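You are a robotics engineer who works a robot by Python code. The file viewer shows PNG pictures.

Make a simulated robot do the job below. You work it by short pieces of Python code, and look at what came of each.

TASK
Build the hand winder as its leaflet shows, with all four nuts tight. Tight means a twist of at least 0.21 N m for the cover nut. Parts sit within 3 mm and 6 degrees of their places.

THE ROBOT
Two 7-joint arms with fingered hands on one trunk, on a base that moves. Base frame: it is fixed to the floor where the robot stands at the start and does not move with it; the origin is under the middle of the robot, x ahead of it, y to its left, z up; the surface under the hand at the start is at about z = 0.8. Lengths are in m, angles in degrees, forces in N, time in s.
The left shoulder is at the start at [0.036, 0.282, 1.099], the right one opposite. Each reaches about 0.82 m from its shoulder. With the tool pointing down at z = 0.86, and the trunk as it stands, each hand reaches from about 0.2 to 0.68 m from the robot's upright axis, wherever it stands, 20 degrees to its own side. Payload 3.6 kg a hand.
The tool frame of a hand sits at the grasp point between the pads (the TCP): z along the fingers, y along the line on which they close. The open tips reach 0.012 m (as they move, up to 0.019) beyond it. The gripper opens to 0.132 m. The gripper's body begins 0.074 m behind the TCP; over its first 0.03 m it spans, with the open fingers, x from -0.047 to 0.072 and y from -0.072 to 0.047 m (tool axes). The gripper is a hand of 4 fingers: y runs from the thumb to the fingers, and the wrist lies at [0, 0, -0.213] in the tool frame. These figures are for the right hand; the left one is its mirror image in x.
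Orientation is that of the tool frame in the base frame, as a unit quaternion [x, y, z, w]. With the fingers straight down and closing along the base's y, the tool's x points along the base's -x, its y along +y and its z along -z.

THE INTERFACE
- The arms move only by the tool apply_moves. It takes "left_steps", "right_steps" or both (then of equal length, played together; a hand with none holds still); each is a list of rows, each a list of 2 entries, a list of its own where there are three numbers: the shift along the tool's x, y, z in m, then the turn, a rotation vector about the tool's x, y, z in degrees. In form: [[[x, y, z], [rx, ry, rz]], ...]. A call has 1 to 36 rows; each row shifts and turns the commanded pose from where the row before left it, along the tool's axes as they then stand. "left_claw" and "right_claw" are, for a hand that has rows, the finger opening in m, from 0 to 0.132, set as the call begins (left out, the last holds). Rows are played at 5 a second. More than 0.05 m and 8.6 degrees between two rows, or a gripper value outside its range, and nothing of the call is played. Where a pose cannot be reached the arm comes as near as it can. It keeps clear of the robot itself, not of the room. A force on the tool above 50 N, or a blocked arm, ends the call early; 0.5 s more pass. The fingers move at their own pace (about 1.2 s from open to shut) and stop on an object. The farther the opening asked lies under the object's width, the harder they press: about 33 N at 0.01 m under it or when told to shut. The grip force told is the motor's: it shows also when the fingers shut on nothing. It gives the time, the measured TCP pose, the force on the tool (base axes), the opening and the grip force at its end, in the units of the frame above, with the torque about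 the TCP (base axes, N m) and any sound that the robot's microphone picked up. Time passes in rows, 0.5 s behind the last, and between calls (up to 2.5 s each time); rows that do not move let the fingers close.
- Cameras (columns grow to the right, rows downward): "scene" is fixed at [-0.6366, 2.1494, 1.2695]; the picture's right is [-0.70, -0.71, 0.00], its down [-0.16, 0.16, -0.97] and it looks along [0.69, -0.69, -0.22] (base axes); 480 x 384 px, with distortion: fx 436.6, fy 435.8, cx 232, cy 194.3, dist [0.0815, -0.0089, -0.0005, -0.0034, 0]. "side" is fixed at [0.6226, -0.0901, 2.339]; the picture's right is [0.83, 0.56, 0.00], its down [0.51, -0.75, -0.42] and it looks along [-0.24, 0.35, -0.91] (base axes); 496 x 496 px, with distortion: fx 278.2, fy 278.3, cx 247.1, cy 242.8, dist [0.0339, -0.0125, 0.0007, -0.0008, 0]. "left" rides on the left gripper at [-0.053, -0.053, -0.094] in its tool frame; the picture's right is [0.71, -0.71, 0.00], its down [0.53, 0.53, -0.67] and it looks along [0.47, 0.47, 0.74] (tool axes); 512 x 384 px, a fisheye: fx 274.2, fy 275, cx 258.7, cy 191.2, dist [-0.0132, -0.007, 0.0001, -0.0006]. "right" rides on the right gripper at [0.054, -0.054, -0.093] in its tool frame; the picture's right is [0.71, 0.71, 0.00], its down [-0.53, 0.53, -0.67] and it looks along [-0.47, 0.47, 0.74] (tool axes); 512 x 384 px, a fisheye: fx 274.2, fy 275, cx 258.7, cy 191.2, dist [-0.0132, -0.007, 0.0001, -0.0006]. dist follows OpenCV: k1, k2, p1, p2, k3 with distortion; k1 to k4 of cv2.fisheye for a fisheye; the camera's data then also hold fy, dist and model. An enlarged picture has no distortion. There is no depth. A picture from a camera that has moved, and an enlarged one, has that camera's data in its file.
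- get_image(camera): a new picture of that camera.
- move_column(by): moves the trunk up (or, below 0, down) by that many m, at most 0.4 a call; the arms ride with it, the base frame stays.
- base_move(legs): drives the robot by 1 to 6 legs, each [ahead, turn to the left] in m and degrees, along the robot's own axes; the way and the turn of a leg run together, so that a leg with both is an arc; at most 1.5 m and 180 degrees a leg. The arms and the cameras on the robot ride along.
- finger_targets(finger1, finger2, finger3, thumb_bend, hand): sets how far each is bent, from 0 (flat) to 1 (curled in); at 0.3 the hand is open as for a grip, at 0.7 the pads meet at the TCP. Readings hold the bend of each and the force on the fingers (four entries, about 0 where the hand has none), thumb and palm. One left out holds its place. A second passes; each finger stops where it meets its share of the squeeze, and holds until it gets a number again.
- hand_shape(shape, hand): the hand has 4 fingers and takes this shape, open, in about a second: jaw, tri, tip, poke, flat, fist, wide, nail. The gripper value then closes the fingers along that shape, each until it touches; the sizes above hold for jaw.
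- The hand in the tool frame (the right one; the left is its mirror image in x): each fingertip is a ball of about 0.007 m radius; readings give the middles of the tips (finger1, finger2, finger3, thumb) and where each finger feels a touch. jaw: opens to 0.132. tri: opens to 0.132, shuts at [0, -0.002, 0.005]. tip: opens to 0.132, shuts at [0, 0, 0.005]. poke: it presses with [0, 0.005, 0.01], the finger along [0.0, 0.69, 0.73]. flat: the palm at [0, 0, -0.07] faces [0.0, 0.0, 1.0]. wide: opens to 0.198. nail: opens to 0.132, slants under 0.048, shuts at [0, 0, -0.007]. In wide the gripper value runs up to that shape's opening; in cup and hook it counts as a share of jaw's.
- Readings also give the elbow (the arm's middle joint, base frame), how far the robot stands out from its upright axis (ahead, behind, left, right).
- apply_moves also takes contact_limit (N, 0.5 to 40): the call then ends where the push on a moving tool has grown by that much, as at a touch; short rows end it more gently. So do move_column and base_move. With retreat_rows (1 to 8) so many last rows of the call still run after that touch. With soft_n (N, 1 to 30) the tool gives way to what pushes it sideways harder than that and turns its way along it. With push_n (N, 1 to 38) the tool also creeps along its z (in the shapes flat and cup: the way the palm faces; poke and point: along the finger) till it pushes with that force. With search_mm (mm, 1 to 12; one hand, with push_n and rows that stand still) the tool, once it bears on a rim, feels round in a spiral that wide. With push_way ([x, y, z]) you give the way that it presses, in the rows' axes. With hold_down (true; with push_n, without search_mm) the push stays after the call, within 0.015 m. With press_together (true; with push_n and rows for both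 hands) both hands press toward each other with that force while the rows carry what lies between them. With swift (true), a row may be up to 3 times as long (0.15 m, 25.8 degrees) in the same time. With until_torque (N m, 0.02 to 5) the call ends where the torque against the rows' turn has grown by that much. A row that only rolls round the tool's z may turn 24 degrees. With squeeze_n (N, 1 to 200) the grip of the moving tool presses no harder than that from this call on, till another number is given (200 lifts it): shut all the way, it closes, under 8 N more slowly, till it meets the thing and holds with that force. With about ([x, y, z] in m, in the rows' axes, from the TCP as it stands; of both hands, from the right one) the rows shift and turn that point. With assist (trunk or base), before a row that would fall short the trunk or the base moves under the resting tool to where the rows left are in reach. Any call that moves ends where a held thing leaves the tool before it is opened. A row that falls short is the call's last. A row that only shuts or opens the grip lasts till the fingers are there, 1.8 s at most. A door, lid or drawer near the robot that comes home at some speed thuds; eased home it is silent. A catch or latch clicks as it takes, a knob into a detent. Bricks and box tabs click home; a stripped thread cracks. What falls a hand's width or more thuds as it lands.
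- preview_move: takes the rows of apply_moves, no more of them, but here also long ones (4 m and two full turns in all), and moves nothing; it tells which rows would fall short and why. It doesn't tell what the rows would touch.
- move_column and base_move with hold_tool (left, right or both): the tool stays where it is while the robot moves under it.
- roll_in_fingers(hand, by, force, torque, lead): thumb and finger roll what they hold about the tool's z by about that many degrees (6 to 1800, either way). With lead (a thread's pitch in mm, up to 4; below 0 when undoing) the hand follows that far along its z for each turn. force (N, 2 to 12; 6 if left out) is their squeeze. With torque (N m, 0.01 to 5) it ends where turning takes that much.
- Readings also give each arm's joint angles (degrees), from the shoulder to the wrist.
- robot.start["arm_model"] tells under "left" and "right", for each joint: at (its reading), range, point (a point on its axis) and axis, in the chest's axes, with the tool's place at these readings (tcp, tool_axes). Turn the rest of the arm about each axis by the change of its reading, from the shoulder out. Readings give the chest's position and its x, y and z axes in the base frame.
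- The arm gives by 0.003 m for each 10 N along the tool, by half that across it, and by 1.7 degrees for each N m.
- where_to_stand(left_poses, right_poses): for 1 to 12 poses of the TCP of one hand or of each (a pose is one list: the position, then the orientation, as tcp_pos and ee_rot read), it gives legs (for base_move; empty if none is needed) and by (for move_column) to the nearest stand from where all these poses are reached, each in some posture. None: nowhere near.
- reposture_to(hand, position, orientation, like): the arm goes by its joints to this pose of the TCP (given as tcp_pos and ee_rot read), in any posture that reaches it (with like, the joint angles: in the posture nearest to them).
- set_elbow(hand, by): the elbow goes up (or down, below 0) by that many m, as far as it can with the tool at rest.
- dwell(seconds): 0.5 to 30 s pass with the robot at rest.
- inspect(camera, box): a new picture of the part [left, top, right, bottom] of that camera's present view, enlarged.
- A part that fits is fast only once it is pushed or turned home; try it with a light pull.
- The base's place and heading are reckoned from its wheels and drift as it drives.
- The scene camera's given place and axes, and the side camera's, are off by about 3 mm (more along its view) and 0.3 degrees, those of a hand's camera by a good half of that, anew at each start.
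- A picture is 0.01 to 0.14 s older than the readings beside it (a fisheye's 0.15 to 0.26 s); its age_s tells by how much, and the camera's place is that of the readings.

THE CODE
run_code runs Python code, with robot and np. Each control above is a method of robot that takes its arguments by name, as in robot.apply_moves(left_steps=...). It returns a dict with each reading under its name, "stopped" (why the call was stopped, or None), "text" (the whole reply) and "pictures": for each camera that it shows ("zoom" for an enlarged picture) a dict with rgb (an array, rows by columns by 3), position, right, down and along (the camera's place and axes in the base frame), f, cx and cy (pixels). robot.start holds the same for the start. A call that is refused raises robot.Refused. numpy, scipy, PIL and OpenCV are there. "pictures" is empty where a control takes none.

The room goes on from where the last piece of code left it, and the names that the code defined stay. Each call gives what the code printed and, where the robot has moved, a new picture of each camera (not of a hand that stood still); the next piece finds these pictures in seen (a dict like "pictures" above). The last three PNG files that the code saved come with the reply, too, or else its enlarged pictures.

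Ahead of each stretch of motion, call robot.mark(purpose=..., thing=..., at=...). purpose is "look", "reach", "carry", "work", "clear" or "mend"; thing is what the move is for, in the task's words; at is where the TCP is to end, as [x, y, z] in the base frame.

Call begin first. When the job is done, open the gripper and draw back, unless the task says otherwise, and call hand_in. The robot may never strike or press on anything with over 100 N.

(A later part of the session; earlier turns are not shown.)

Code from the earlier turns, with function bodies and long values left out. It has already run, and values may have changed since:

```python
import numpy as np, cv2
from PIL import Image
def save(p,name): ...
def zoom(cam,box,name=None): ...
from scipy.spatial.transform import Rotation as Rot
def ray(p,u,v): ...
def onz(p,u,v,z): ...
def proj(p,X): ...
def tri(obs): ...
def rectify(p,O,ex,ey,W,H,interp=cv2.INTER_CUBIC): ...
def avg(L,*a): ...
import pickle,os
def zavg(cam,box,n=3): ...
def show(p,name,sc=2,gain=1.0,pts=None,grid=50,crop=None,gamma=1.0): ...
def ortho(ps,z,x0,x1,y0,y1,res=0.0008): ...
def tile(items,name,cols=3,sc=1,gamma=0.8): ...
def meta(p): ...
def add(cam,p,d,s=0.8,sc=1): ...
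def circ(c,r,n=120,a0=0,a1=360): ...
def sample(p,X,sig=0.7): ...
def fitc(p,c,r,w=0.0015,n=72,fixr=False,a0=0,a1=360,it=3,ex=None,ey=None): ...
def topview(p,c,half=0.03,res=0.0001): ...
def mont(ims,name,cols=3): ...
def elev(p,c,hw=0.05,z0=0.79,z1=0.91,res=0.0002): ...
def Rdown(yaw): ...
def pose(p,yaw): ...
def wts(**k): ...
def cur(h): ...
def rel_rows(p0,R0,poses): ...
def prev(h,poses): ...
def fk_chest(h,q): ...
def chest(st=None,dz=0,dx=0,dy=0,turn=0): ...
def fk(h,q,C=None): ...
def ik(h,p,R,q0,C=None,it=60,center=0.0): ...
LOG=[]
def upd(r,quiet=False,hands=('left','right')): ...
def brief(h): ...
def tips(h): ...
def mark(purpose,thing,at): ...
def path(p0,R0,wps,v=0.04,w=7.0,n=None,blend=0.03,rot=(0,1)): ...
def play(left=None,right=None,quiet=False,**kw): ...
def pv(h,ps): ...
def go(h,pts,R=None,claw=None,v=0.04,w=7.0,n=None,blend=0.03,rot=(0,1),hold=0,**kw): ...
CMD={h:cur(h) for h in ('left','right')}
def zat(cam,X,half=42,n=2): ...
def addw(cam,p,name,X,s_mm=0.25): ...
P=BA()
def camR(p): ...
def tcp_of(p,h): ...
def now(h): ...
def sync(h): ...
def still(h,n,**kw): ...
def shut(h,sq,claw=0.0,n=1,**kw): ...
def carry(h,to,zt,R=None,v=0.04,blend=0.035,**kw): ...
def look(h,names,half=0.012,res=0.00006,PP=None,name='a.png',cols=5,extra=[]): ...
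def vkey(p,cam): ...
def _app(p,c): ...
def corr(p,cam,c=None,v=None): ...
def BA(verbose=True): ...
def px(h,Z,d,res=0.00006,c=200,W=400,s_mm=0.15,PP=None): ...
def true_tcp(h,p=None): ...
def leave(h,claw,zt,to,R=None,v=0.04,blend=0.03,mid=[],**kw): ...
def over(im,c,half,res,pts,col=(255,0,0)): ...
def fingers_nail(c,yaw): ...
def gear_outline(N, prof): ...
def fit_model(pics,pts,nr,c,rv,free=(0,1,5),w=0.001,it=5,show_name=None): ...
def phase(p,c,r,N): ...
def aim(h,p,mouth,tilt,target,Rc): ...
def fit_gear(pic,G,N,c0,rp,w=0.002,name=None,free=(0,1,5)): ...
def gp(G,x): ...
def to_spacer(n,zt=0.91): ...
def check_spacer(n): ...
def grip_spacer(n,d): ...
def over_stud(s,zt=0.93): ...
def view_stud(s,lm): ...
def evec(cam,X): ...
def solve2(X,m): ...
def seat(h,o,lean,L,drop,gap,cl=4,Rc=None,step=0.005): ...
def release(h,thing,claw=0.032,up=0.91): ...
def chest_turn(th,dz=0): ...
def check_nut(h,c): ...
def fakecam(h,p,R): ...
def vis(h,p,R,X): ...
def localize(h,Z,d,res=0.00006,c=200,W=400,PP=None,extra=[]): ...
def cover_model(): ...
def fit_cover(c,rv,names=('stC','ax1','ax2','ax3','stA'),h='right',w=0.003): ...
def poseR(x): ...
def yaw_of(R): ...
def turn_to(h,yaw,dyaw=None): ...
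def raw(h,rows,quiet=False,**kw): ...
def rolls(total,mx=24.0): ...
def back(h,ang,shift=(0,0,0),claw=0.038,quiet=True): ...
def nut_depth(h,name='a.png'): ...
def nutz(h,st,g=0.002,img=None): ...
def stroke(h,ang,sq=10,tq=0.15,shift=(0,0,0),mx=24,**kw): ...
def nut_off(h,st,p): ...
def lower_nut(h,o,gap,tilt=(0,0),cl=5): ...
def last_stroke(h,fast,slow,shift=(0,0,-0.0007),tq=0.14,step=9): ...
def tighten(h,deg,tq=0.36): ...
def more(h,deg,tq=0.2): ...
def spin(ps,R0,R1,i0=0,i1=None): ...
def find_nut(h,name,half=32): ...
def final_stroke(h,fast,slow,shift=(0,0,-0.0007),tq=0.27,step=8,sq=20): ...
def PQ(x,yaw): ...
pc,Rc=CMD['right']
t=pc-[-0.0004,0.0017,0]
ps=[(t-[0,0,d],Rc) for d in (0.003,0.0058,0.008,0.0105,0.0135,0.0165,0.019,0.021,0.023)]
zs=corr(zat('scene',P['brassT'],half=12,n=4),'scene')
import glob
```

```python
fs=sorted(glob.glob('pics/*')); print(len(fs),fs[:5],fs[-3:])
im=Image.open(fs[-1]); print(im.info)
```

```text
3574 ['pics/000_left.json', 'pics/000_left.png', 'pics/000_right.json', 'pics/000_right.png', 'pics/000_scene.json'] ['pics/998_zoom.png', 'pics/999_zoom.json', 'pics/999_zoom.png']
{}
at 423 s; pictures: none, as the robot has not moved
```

```python
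import json
print(open('pics/999_zoom.json').read()[:600])
Xc=np.r_[P['ax2'][:2],0.853]; hits=[]
for f in glob.glob('pics/*_zoom.json'):
    d=json.load(open(f)); pos=np.array(d['position']); al=np.array(d['along']); v=Xc-pos; dist=np.linalg.norm(v)
    u=d['f']*(v@np.array(d['right']))/(v@al)+d['cx']; w=d['f']*(v@np.array(d['down']))/(v@al)+d['cy']
    if v@al>0 and 30<u<480 and 30<w<480:
        a=np.asarray(Image.open(f[:-5]+'.png').convert('RGB')).astype(float); pt=a[int(w)-15:int(w)+15,int(u)-15:int(u)+15].reshape(-1,3)
        red=np.mean((pt[:,0]>1.7*pt[:,1])&(pt[:,0]>1.7*pt[:,2]))
        if red>0.15: hits.append((int(os.path.basename(f).split('_')[0]),round(dist,2),round(np.degrees(np.arcsin(-v[2]/dist))),round(d['f']/dist/1000,1)))
print(sorted(hits))
```

```text
{"position": [-0.6366, 2.1494, 1.2695], "right": [-0.7041, -0.7101, 0.0], "down": [-0.1581, 0.1567, -0.9749], "along": [0.6923, -0.6864, -0.2226], "f": 2619.6, "cx": -494.3, "cy": 265.7, "age_s": 0.082}
[(718, np.float64(0.42), 28, np.float64(1.8)), (719, np.float64(0.42), 28, np.float64(1.8)), (720, np.float64(0.42), 28, np.float64(1.8)), (741, np.float64(0.42), 29, np.float64(2.0)), (742, np.float64(0.42), 29, np.float64(2.0)), (743, np.float64(0.42), 29, np.float64(2.0)), (789, np.float64(0.42), 29, np.float64(1.8)), (790, np.float64(0.42), 29, np.float64(1.8)), (791, np.float64(0.42), 29, np.float64(1.8)), (886, np.float64(0.42), 28, np.float64(1.6)), (887, np.float64(0.42), 28, np.float64(1.6)), (888, np.float64(0.42), 28, np.float64(1.6)), (902, np.float64(0.2), 54, np.float64(3.6)), (903, np.float64(0.2), 54, np.float64(3.6)), (939, np.float64(0.32), 37, np.float64(1.7)), (940, np.float64(0.32), 37, np.float64(1.7)), (948, np.float64(0.32), 37, np.float64(1.8)), (949, np.float64(0.32), 37, np.float64(1.8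)), (969, np.float64(0.42), 28, np.float64(2.2)), (970, np.float64(0.42), 28, np.float64(2.2)), (972, np.float64(0.42), 28, np.float64(1.7)), (973, np.float64(0.42), 28, np.float64(1.7))]
at 423 s; pictures: none, as the robot has not moved
```

```python
def load(ns):
    d=json.load(open('pics/%03d_zoom.json'%ns[0])); d={k:(np.array(v) if isinstance(v,list) else v) for k,v in d.items()}
    d['rgb']=np.mean([np.asarray(Image.open('pics/%03d_zoom.png'%n).convert('RGB'),float) for n in ns],0).astype(np.uint8); return d
ims=[elev(load(ns),P['ax2'],0.025,0.825,0.88,0.0001) for ns in ([789,790,791],[969,970],[902,903])]
mont(ims,'a.png',3)
```

```text
at 423 s; pictures: a.png
```

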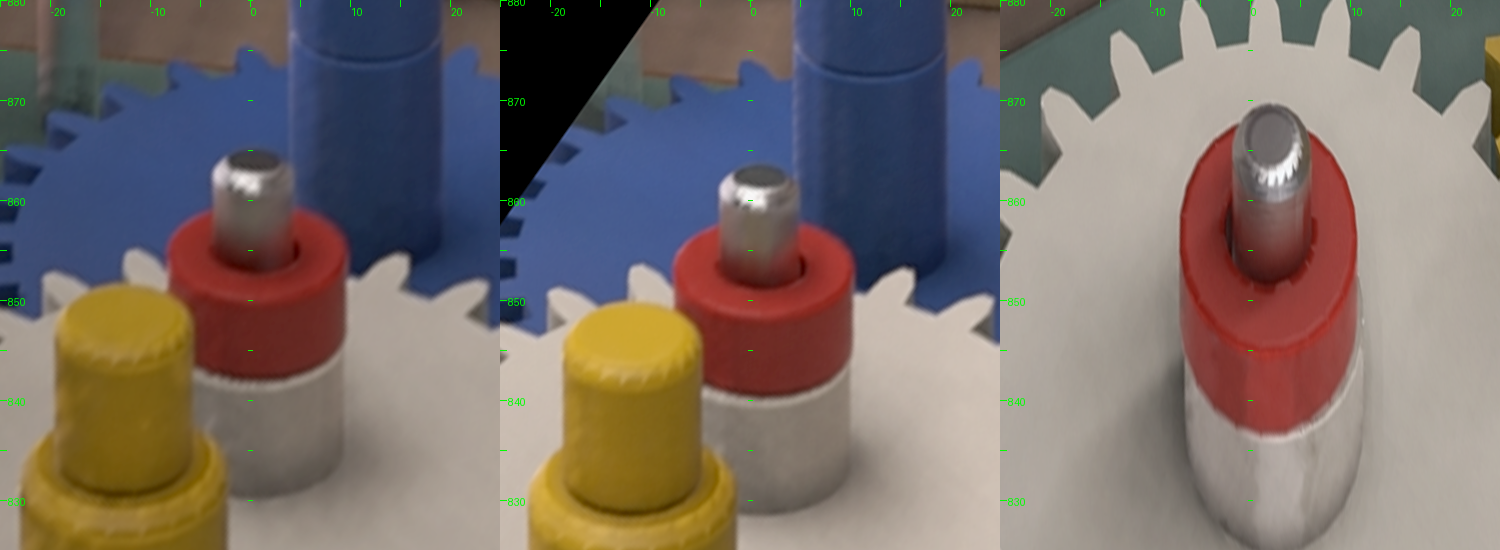

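```python
pc,Rc=CMD['right']
mark('clear','drum',[pc[0],pc[1],0.94])
tK=np.r_[P['crankhub'][:2],0.872]+[0.002,0.001,0]
ps=[CMD['right']]+path(pc,Rc,([[pc[0],pc[1],0.945],[tK[0],tK[1],0.925],tK],Rc),n=16,blend=0.03)
ps=spin(ps,Rc,Rot.from_rotvec(np.radians([0.3,-0.3,0]))*Rdown(-37),3,14)
rows=rel_rows(pc,Rc,ps); print(max(np.linalg.norm(r[1]) for r in rows),max(np.linalg.norm(r[0]) for r in rows))
txt=robot.preview_move(right_steps=rel_rows(pc,Rc,ps+[(np.r_[tK[:2],0.82],ps[-1][1])]))['text'].split('\n')[0]; print(txt)
assert txt.startswith('every')
r=play(right=ps[:1],right_claw=0.072,quiet=True)
mark('reach','crank',np.r_[tK[:2],0.82])
r=play(right=ps[1:])
pr,Rr=now('right'); z=corr(zat('right',P['crankhub']*0.6+P['knob']*0.4-[0,0,0.005],half=75,n=3),'right')
ch,rh,eh=fitc(z,P['crankhub'],0.0115,w=0.003,it=5,a0=130,a1=420); ck,rk,ek=fitc(z,P['knob'],0.006,w=0.002,it=5)
print(ch,rh,eh,ck,rk,ek,'tcp',pr,yaw_of(Rr))
mont([topview(z,ch+[0,0.02,0],0.045,0.00012),topview(z,ck,0.045,0.00012)],'a.png',2)
```

```text
4.600036459020117 0.03952890162804535
every row is in reach
t 427.6 stopped None ["right joints allow a turn about the tool's z of: [250.0, -190.0]"]
  right [ 0.4719 -0.3146  0.8738] err [-1.  -0.7  1.8] [-0.34  0.55  0.02] F [-0.3, -0.5, 0.4] M [-0.01, 0.01, 0.02] w 0.071 grip 0.0 [0.0, 0.0, 0.1, 0.0, 0.0, 0.0] q [  1  78 -38 111  63 -62   8]
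[ 0.4709 -0.3155  0.821 ] 0.01146550219195417 5.820010791513589e-05 [ 0.4633 -0.2669  0.8585] 0.0068858497554916565 0.00016204906012416703 tcp [ 0.4718 -0.3148  0.8724] -37.03556111915432
at 428 s; pictures: scene, right, side, a.png
```

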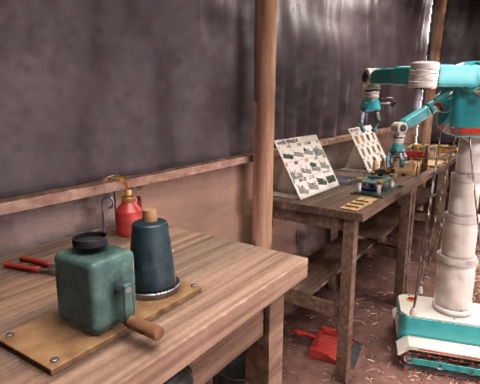

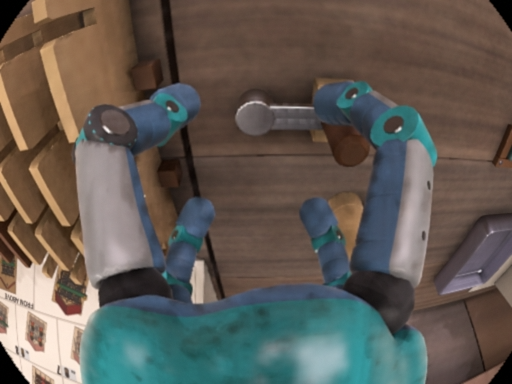

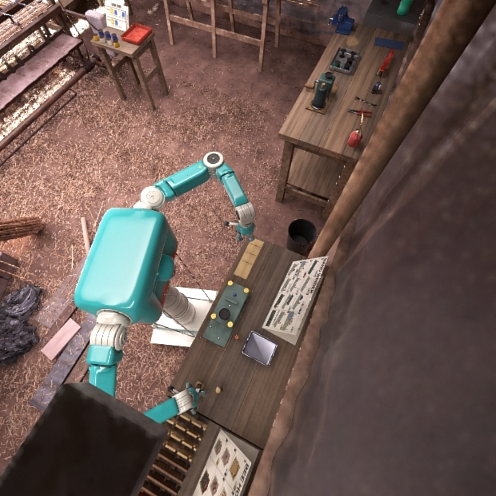

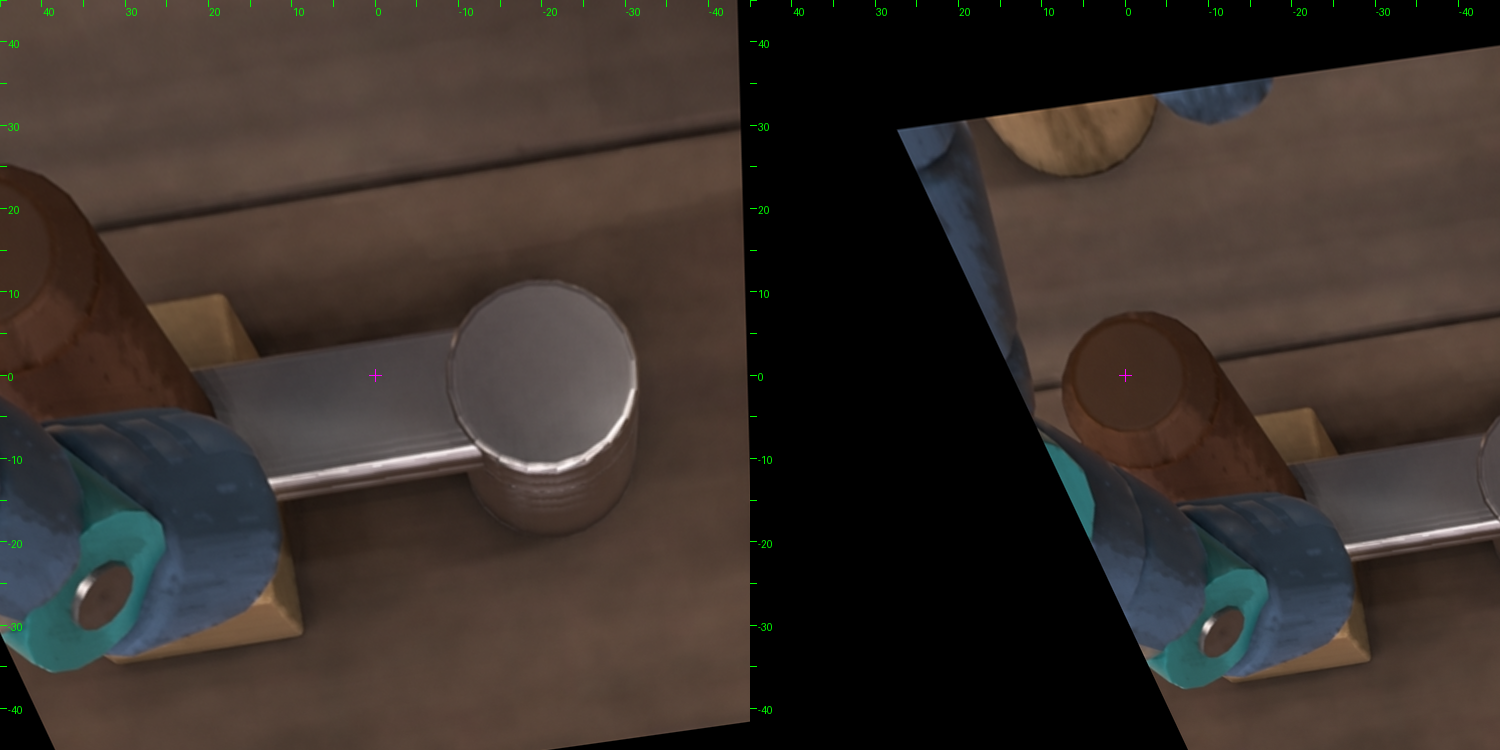

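```python
pc,Rc=CMD['right']; t=np.r_[pc[0]-0.0007,pc[1]-0.0007,0.8197]
Rg=Rot.from_rotvec(np.radians([0.2,-0.3,1.2]))*Rc
r=go('right',[[t[0],t[1],0.85],t],Rg,n=7,blend=0.015,claw=0.04)
pr,Rr=now('right'); z=corr(zat('right',np.r_[pr[:2],0.821]+[0,0.005,0],half=70),'right')
ch,rh,eh=fitc(z,np.r_[pr[:2],0.821],0.0115,w=0.002,it=5,a0=130,a1=420); print('hub-tcp',(ch-pr)*1000,rh,eh,yaw_of(Rr))
show(z,'a.png',1.5,gamma=0.6,grid=0)
```

```text
t 429.4 stopped None ["right joints allow a turn about the tool's z of: [250.0, -190.0]"]
  right [ 0.4714 -0.3165  0.822 ] err [-0.8 -1.9  2.3] [-0.65  0.16 -0.2 ] F [0.0, 0.3, -0.4] M [-0.02, 0.01, 0.02] w 0.0395 grip 0.1 [0.0, 0.0, 0.0, 0.0, 0.0, 0.0] q [  1  71 -41 103  57 -59   5]
hub-tcp [-2.1318  0.147   0.393 ] 0.011610523532932132 3.0106277009176007e-05 -36.06428266781473
at 429 s; pictures: scene, right, side, a.png
```

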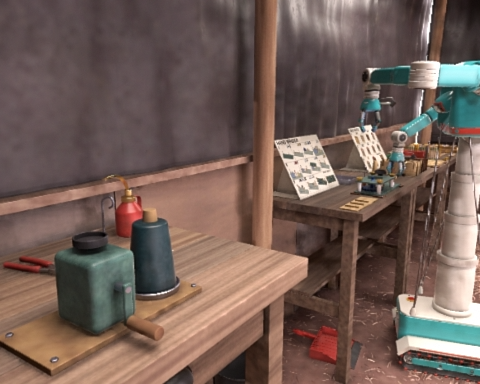

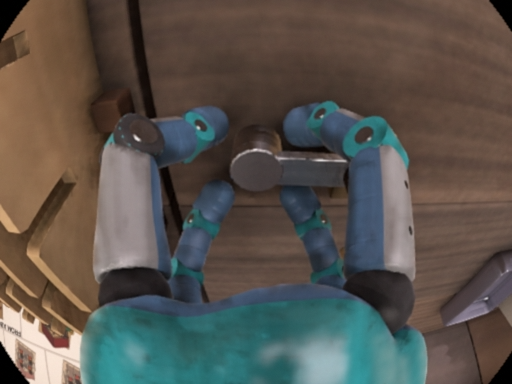

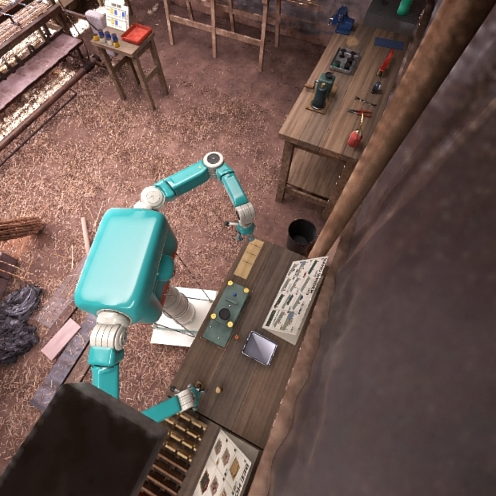

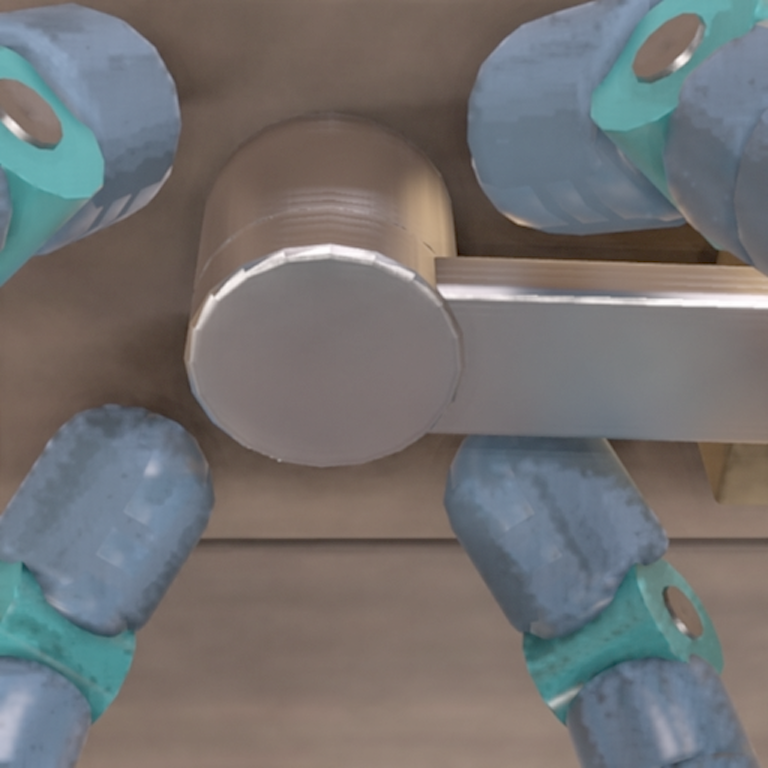

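```python
pc,Rc=CMD['right']; t=pc+[-0.0016,0.0,-0.0006]
r=play(right=[(t,Rc)]*4,right_claw=0.0,squeeze_n=14); tips('right')
pr,Rr=now('right'); z=corr(zat('right',np.r_[pr[:2],0.821]+[0,0.005,0],half=70),'right')
ch,rh,eh=fitc(z,np.r_[pr[:2],0.821],0.0115,w=0.002,it=5,a0=130,a1=420); print('hub-tcp',(ch-pr)*1000,rh,eh,yaw_of(Rr))
show(z,'a.png',1.5,gamma=0.6,grid=0)
```

```text
t 430.7 stopped None ['left_mean force: [0.26, -0.3, 0.03]', 'right_mean force: [0.08, -0.2, 0.03]', 'right_touch: [[0.0138, 0.0014, 0.0054], [0.0028, 0.0131, 0.0047], [-0.0092, -0.0008, 0.0039], [0.0015, -0.0117, 0.0043]]', "right joints allow a turn about the tool's z of: [250.0, -190.0]"]
  right [ 0.4696 -0.3157  0.8212] err [-1.  -1.1  2.1] [-0.65  0.16 -0.2 ] F [0.9, -0.5, 0.2] M [-0.01, 0.02, 0.01] w 0.0208 grip 13.6 [8.8, 6.7, 6.7, 0.1, 6.7, 0.1] q [  1  71 -41 103  57 -58   5]
  tips [[17.3, 1.1, 5.0], [0.3, 16.4, 4.7], [-15.0, 0.0, 5.0], [-0.1, -15.5, 4.2]]
hub-tcp [-2.4241  0.5298  0.6873] 0.01150408475869795 7.155329112884935e-05 -35.956689033950276
at 431 s; pictures: scene, right, side, a.png
```

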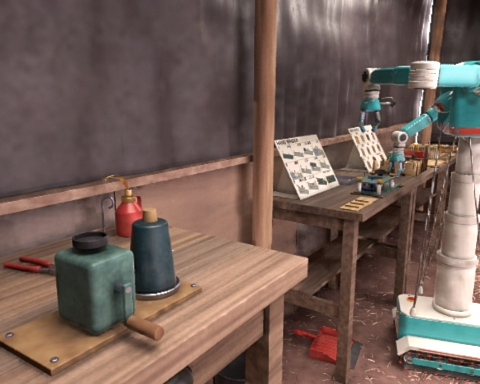

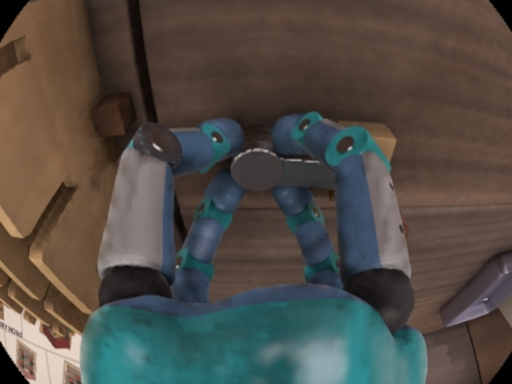

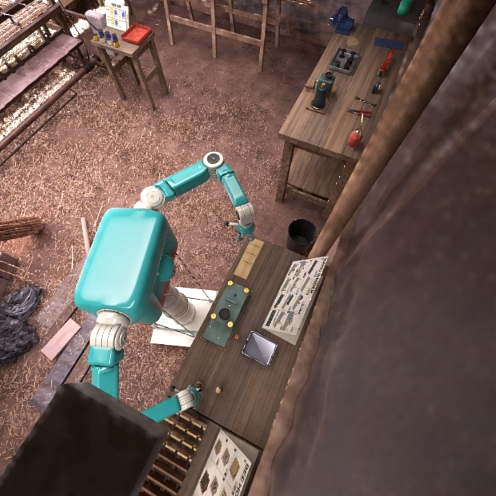

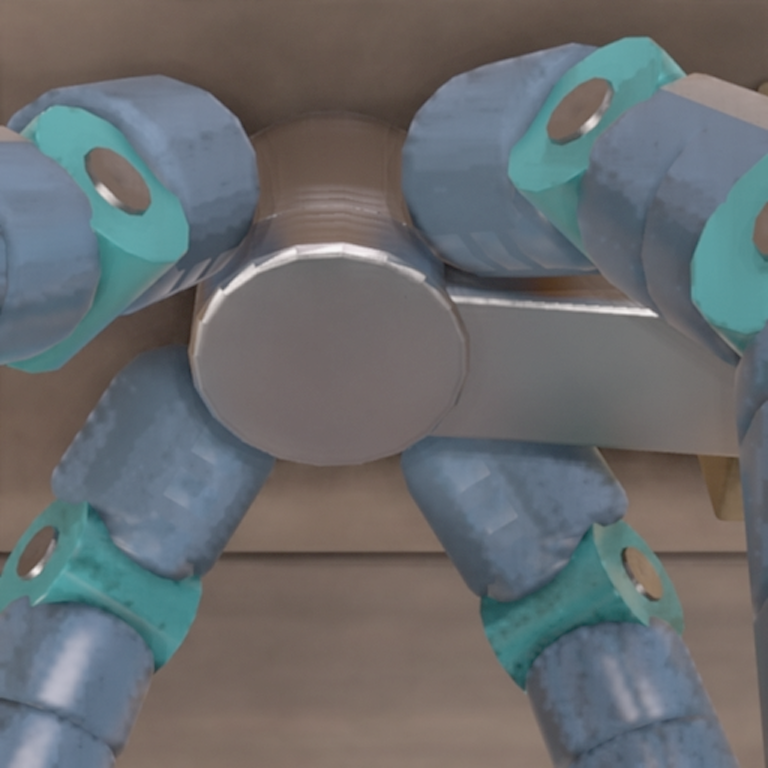

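```python
pc,Rc=CMD['right']; tB=np.r_[P['blueT'][:2],0.9095]+[0.002,0,0]
names=['stA','stB','stC','stD','ax2','sNL','sFL','pPeg','pGuide','guide']
print(dict(zip(names,vis('right',tB,Rdown(-33),np.array([P[n] for n in names])).round().astype(int).tolist())))
ps=[CMD['right']]+path(pc,Rc,([[pc[0],pc[1],0.935],[tB[0],tB[1],0.94],tB],Rc),n=19,blend=0.035)
ps=spin(ps,Rc,Rot.from_rotvec(np.radians([-0.2,0.1,2.5]))*Rc,5,18)
rows=rel_rows(pc,Rc,ps); print(max(np.linalg.norm(r[1]) for r in rows),max(np.linalg.norm(r[0]) for r in rows))
txt=robot.preview_move(right_steps=rows)['text'].split('\n')[0]; print(txt); assert txt.startswith('every')
mark('carry','crank',tB)
r=play(right=ps,squeeze_n=16); tips('right')
X0=P['blueT']+[0,0,0.015]
zl=corr(zat('left',X0+[0,0.015,0],half=42,n=3),'left'); zs=corr(zat('scene',X0,half=12,n=4),'scene')
mont([elev(zl,P['blueT'],0.05,0.84,0.95,0.00015),elev(zs,P['blueT'],0.04,0.85,0.95,0.00013)],'b.png',2); print(evec('left',X0),evec('scene',X0))
Z=look('right',['stA','stB','stC','stD','ax2','sNL','sFL','blueT'],cols=4)
```

```text
{'stA': 0, 'stB': 60, 'stC': 39, 'stD': 18, 'ax2': 4, 'sNL': 9, 'sFL': 0, 'pPeg': 23, 'pGuide': 20, 'guide': 21}
0.20916500663352924 0.04446510975168194
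every row is in reach
t 435.2 stopped None ['right_touch: [[0.0133, 0.0013, 0.0041], [0.0007, 0.0134, 0.0039], [-0.0098, -0.0016, 0.0031], [0.0014, -0.011, 0.0041]]', "right joints allow a turn about the tool's z of: [110.0, -220.0]"]
  right [0.3585 0.1817 0.9081] err [ 0.3 -0.7 -1.4] [-0.42 -0.22 -0.31] F [0.0, -0.1, -1.8] M [-0.03, -0.02, 0.02] w 0.0205 grip 15.9 [16.3, 14.8, 13.2, 0.0, 14.7, 0.1] q [ 51   4 -59  74  45 -93  40]
  tips [[16.7, -0.4, 5.2], [-0.1, 16.4, 5.2], [-12.7, 0.3, 4.1], [-0.6, -15.2, 3.3]]
[-0.7956 -0.6058] [-0.8924 -0.4512]
at 435 s; pictures: scene, right, side, b.png, a.png
```

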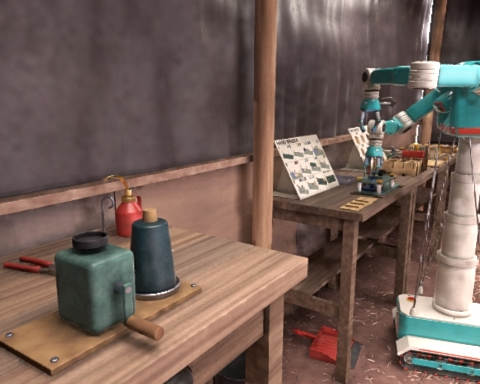

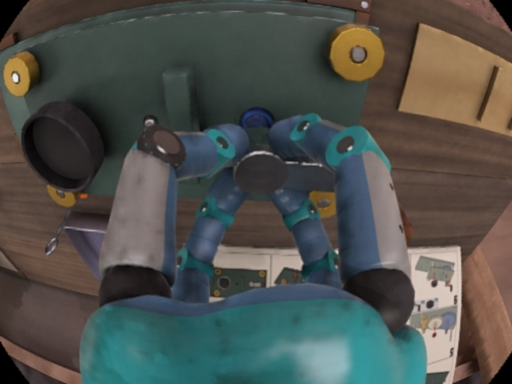

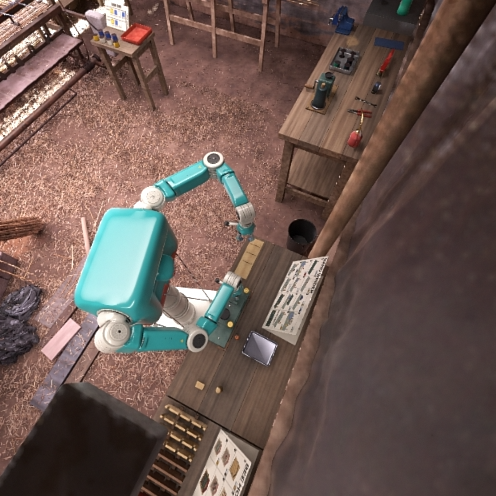

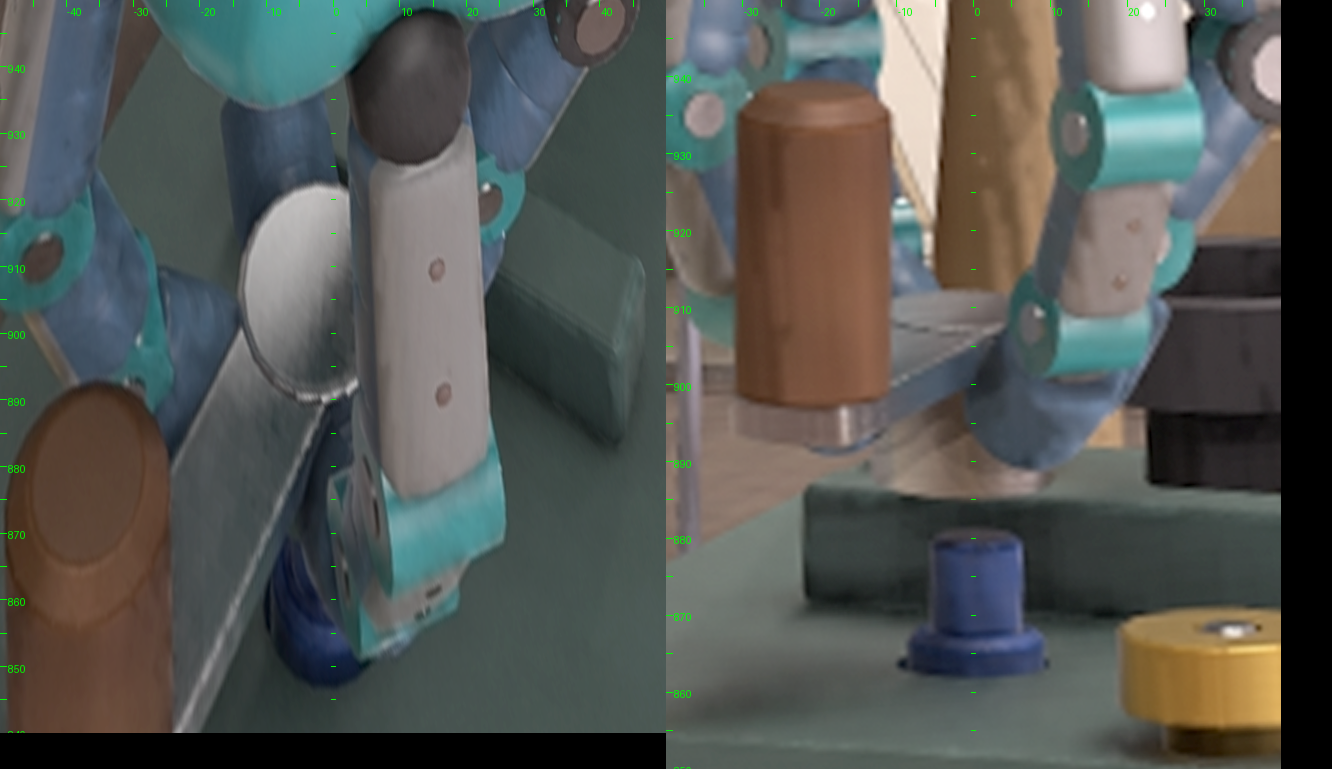

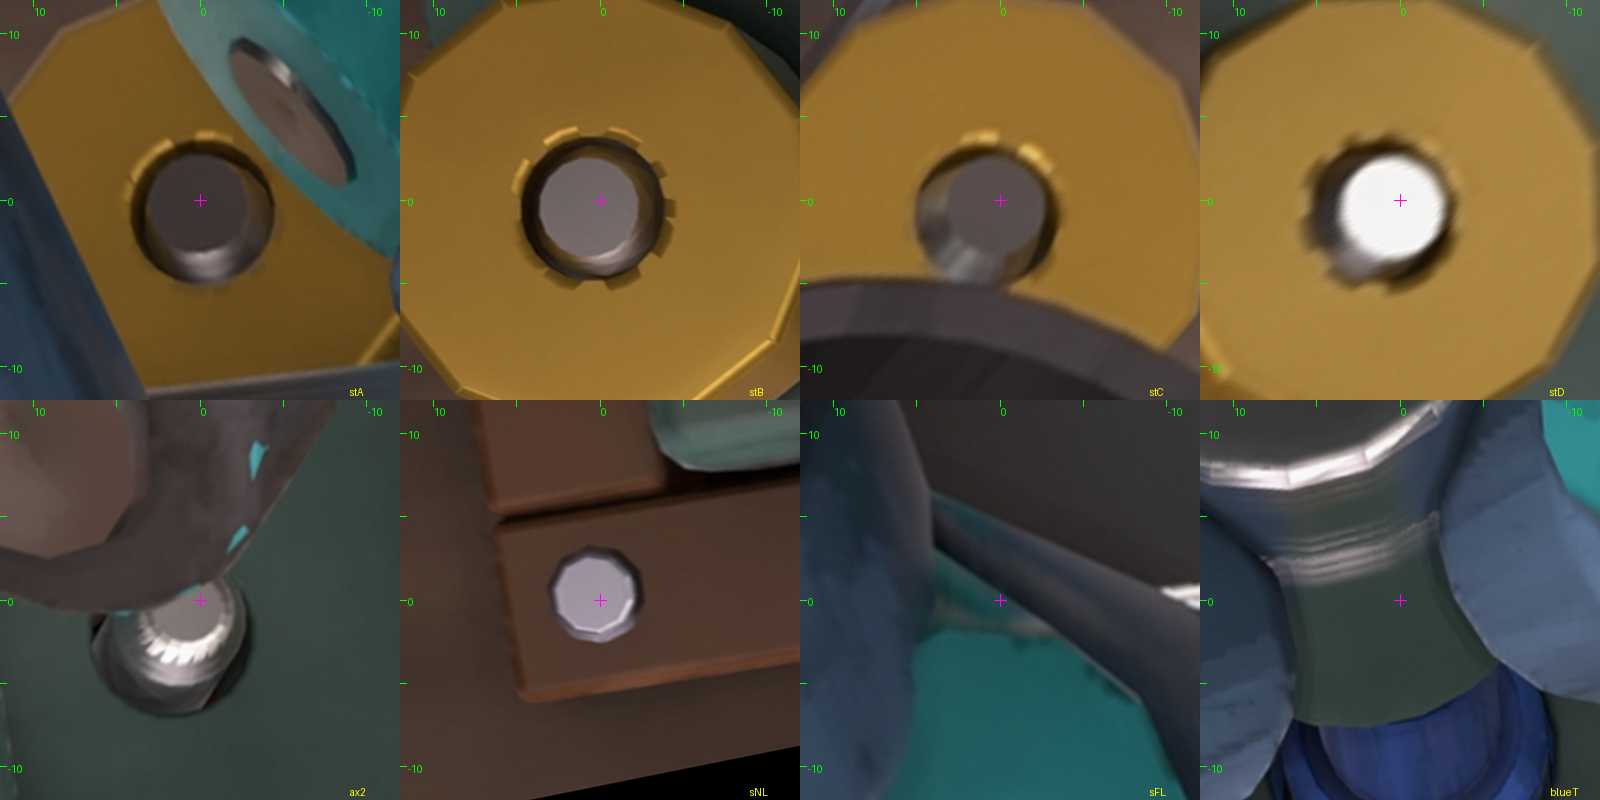

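```python
p,R=localize('right',Z,{'stA':(197,203),'stB':(589,206),'stC':(996,204),'stD':(1393,207),'sNL':(595,593),'ax2':(186,605)})
z=corr(zat('right',p+[0,0.008,-0.005],half=70,n=3),'right')
ch,rh,eh=fitc(z,p+[0,0,0.0005],0.0115,w=0.002,it=5,a0=130,a1=420); print('hub-tcp',(ch-p)*1000,'hub-tip',(ch-P['blueT'])*1000,rh,eh,yaw_of(R))
print(evec('right',P['blueT']))
mont([topview(z,ch+[0,0.015,-0.0015],0.035,0.0001),elev(z,P['blueT'],0.035,0.85,0.925,0.0001)],'a.png',2)
```

```text
res mm [ 0.21 -0.1  -0.25  0.32 -0.14  0.15  0.17 -0.08  0.15 -0.21 -0.25 -0.04] tcp [0.358  0.1825 0.9078] err [-0.2  0.1 -1.7] [-0.16  0.03 -0.21]
hub-tcp [-0.3436  2.104   0.5   ] hub-tip [ 1.4525  2.1603 28.0155] 0.011819856548436331 7.511965814300739e-05 -33.50596328832423
[ 0.1877 -0.9822]
at 435 s; pictures: a.png
```

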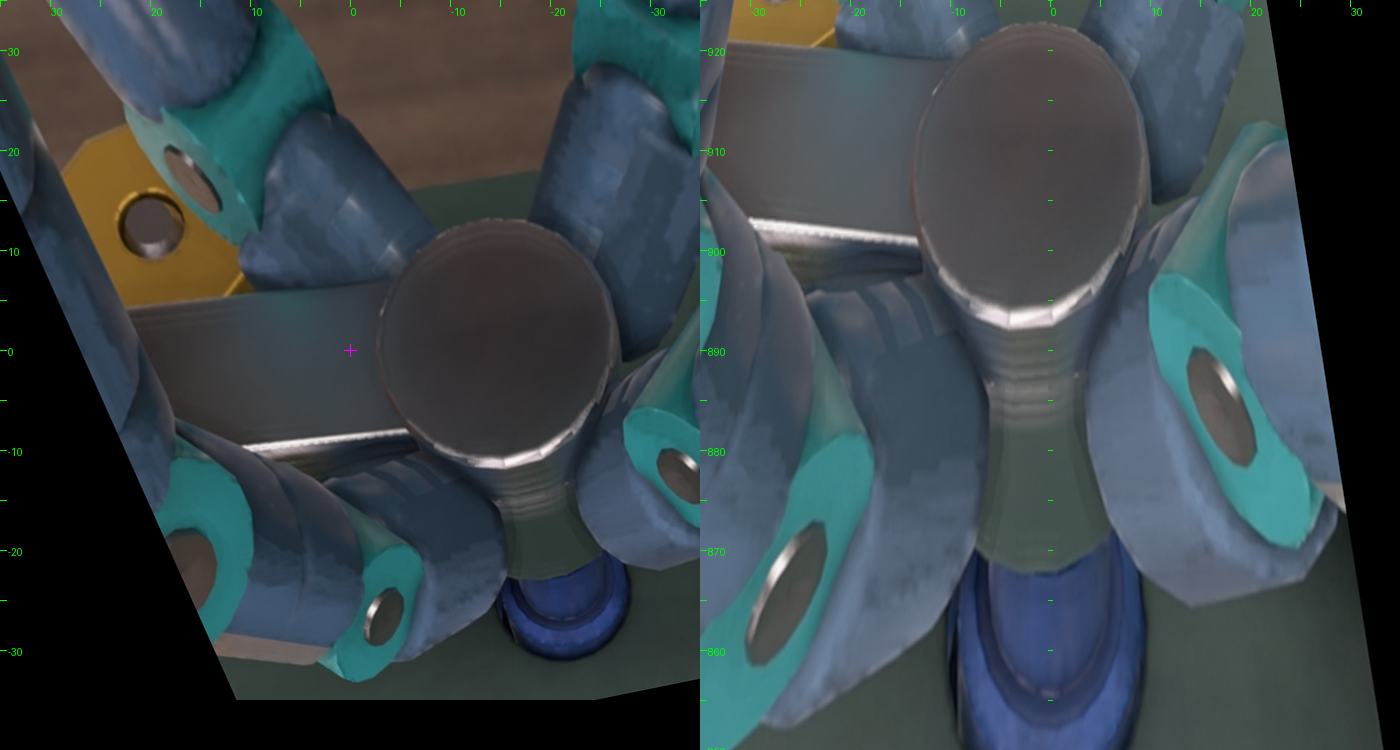

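```python
pc,Rc=CMD['right']; mouth=pc+[-0.0006,0.0018,-0.0205]; lean=[0.005,0.012]
t,Rt=aim('right',pc,mouth,[-lean[1],lean[0],np.radians(-4.2)],mouth-[0.00115,0.00185,0],Rc); print((t-pc)*1000)
ps=[(t-[0,0,d],Rt) for d in (0.003,0.0058,0.008,0.0105,0.0135,0.0165,0.019,0.021,0.0235)]
mark('carry','crank',t-[0,0,0.0205])
r=play(right=ps,contact_limit=8); tips('right'); print(now('right')[0])
zs=corr(zat('scene',P['blueT']+[0,0,0.01],half=12,n=4),'scene'); mont([elev(zs,P['blueT'],0.04,0.85,0.93,0.00012)],'a.png',1)
```

```text
[-1.1131 -2.0506 -0.0197]
t 437.8 stopped stopped in row 9 (right hand): the force on the tool changed by as much as was asked; the commanded pose now lies on the row's line, as far along as the tool got ['right_touch: [[0.0128, 0.0001, 0.0038], [0.0001, 0.0127, 0.0044], [-0.0109, -0.0011, 0.0036], [0.001, -0.0109, 0.0042]]', "right joints allow a turn about the tool's z of: [110.0, -220.0]", 'heard: snap', "stopped in row 9 (right hand): the force on the tool changed by as much as was asked; the commanded pose now lies on the row's line, as far along as the tool got"]
  right [0.3571 0.1797 0.8869] err [0. 0. 0.] [-0.48  0.2  -0.08] F [0.8, 0.8, 2.3] M [0.04, 0.04, 0.0] w 0.0206 grip 16.0 [17.8, 16.6, 12.1, 0.0, 15.1, 0.0] q [ 50   4 -61  72  44 -90  35]
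  tips [[15.6, 0.2, 4.1], [-0.5, 15.8, 4.7], [-14.0, 0.7, 3.9], [-0.6, -15.2, 3.3]]
[0.3552 0.1815 0.8874]
at 438 s; pictures: scene, right, side, a.png
```

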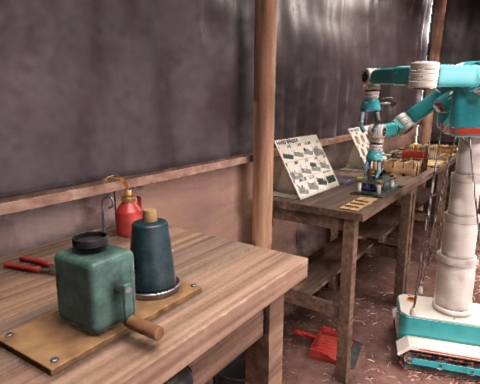

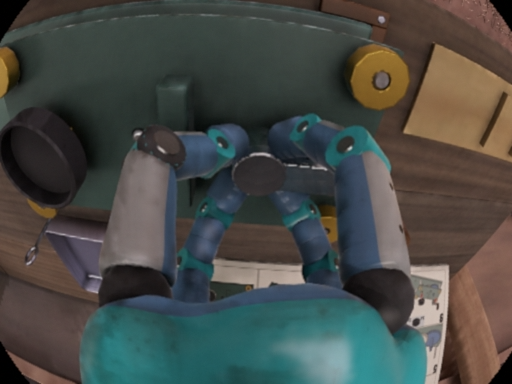

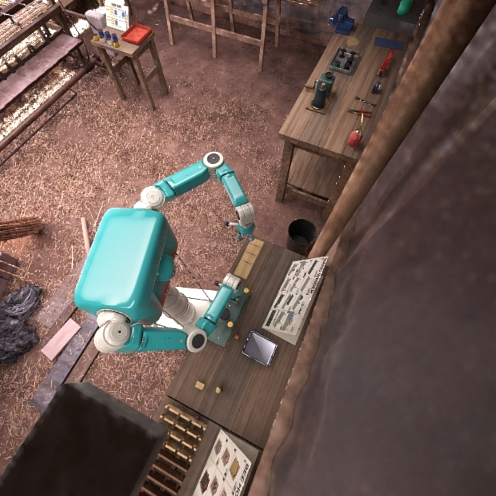

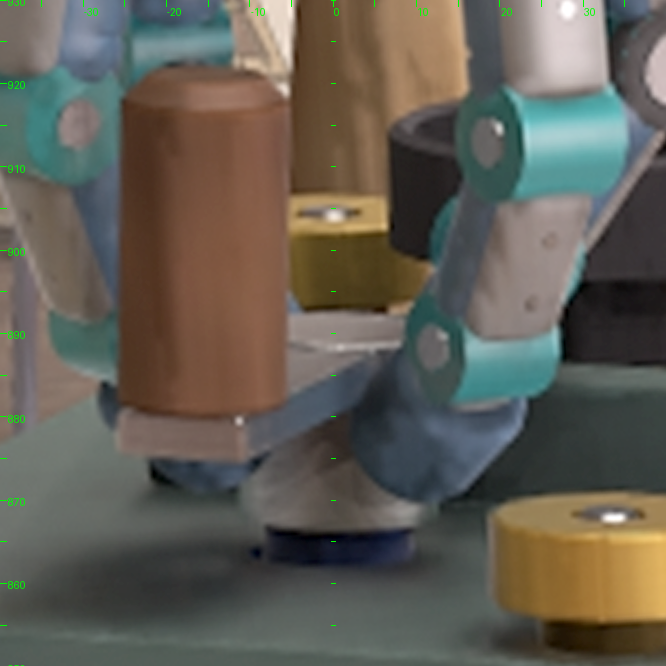

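```python
for L_ in LOG:
    for h in ('left','right'):
        if L_[h+'_width']<0.0125 or (L_[h+'_width']<0.015 and L_['clock']<60):
            print(L_['clock'],h,L_[h+'_shape'],L_[h+'_width'],L_[h+'_finger_force'],L_[h+'_bend'],L_[h+'_finger forces'],(np.array(L_[h+'_fingertips'])*1e3).round(1).tolist(),L_.get(h+'_touch'))
G=np.r_[P['guide'][:2],0.89]
zg=corr(zat('right',G,half=22,n=3),'right'); zg2=corr(zat('left',G,half=18,n=3),'left')
mont([elev(zg,G,0.02,0.855,0.915,0.0001),elev(zg2,G,0.02,0.855,0.915,0.0001)],'a.png',2); print(evec('right',G),evec('left',G),zg['position'])
```

```text
25.8 left jaw 0.0 8.5 [0.7, 0.7, 0.7, 0.7] [0.1, 0.2, 0.1, 0.1, 0.0, 0.1] [[-5.2, -0.3, 6.0], [-0.1, 5.7, 6.0], [6.6, -0.2, 4.5], [-0.2, -5.5, 5.1]] None
28.3 left jaw 0.0 7.9 [0.7, 0.7, 0.7, 0.7] [0.1, 0.0, 0.0, 0.1, 0.0, 0.0] [[-5.2, -0.3, 6.0], [-0.1, 5.7, 6.0], [6.6, -0.2, 4.5], [-0.2, -5.5, 5.1]] None
29.6 left jaw 0.0 7.6 [0.7, 0.7, 0.7, 0.7] [0.0, 0.1, 0.1, 0.0, 0.1, 0.0] [[-5.2, -0.3, 6.0], [-0.1, 5.7, 6.0], [6.6, -0.2, 4.5], [-0.2, -5.5, 5.1]] None
30.1 left jaw 0.0 8.3 [0.7, 0.7, 0.7, 0.7] [0.0, 0.1, 0.0, 0.1, 0.0, 0.0] [[-5.2, -0.3, 6.0], [-0.1, 5.7, 6.0], [6.6, -0.2, 4.5], [-0.2, -5.5, 5.1]] None
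[-0.5811 -0.8139] [-0.7923 -0.6102] [0.282  0.1614 0.9806]
at 438 s; pictures: a.png
```

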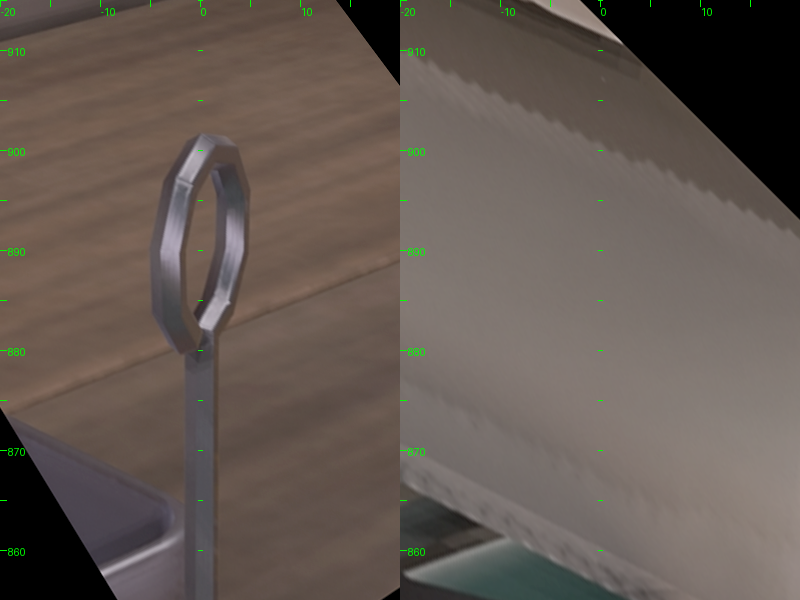

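```python
pc,Rc=CMD['right']
mark('clear','crank',[pc[0],pc[1],0.93])
r=still('right',1,right_claw=0.04,quiet=True)
tG=np.r_[P['guide'][:2],0.922]
ps=path(pc,Rc,([[pc[0],pc[1],0.94],[tG[0],tG[1],0.945],tG],Rc),n=10,blend=0.025)
ps=spin(ps,Rc,Rot.from_rotvec(np.radians([0.3,-0.2,0]))*Rdown(-11),3,10)
rows=rel_rows(pc,Rc,ps); print(max(np.linalg.norm(r[1]) for r in rows),max(np.linalg.norm(r[0]) for r in rows),[q.round(3).tolist() for q,_ in ps[:5]])
mark('reach','thread guide',np.r_[tG[:2],0.865])
r=play(right=ps)
pr,Rr=now('right'); z=corr(zat('right',np.r_[P['guide'][:2],0.855],half=62,n=3),'right')
cg,rg,eg=fitc(z,P['guide'],0.0092,w=0.002,it=5); print(cg,rg,eg,'tcp',pr,CMD['right'][0],yaw_of(Rr))
zs=corr(zat('scene',np.r_[P['guide'][:2],0.89],half=12,n=4),'scene')
mont([topview(z,cg,0.02,0.00008),elev(z,cg,0.025,0.79,0.92,0.00015),elev(zs,cg,0.04,0.84,0.94,0.00013)],'a.png',3)
```

```text
3.020673281747251 0.03569346364420461 [[0.357, 0.18, 0.895], [0.357, 0.18, 0.919], [0.372, 0.161, 0.941], [0.394, 0.133, 0.941], [0.416, 0.105, 0.942]]
t 441.4 stopped None ["right joints allow a turn about the tool's z of: [210.0, -190.0]"]
  right [0.485  0.0153 0.9223] err [-0.3 -1.   0.3] [-0.16  0.42 -0.02] F [0.1, 0.1, 0.3] M [0.0, -0.01, -0.01] w 0.0398 grip 0.1 [0.0, 0.0, 0.1, 0.0, 0.0, 0.0] q [ 43  35 -54  94  56 -91   5]
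[0.4827 0.0163 0.8201] 0.009703763784420777 2.3918421226739894e-05 tcp [0.4832 0.0166 0.9217] [0.4853 0.0163 0.922 ] -10.885936535783788
at 441 s; pictures: scene, right, side, a.png
```

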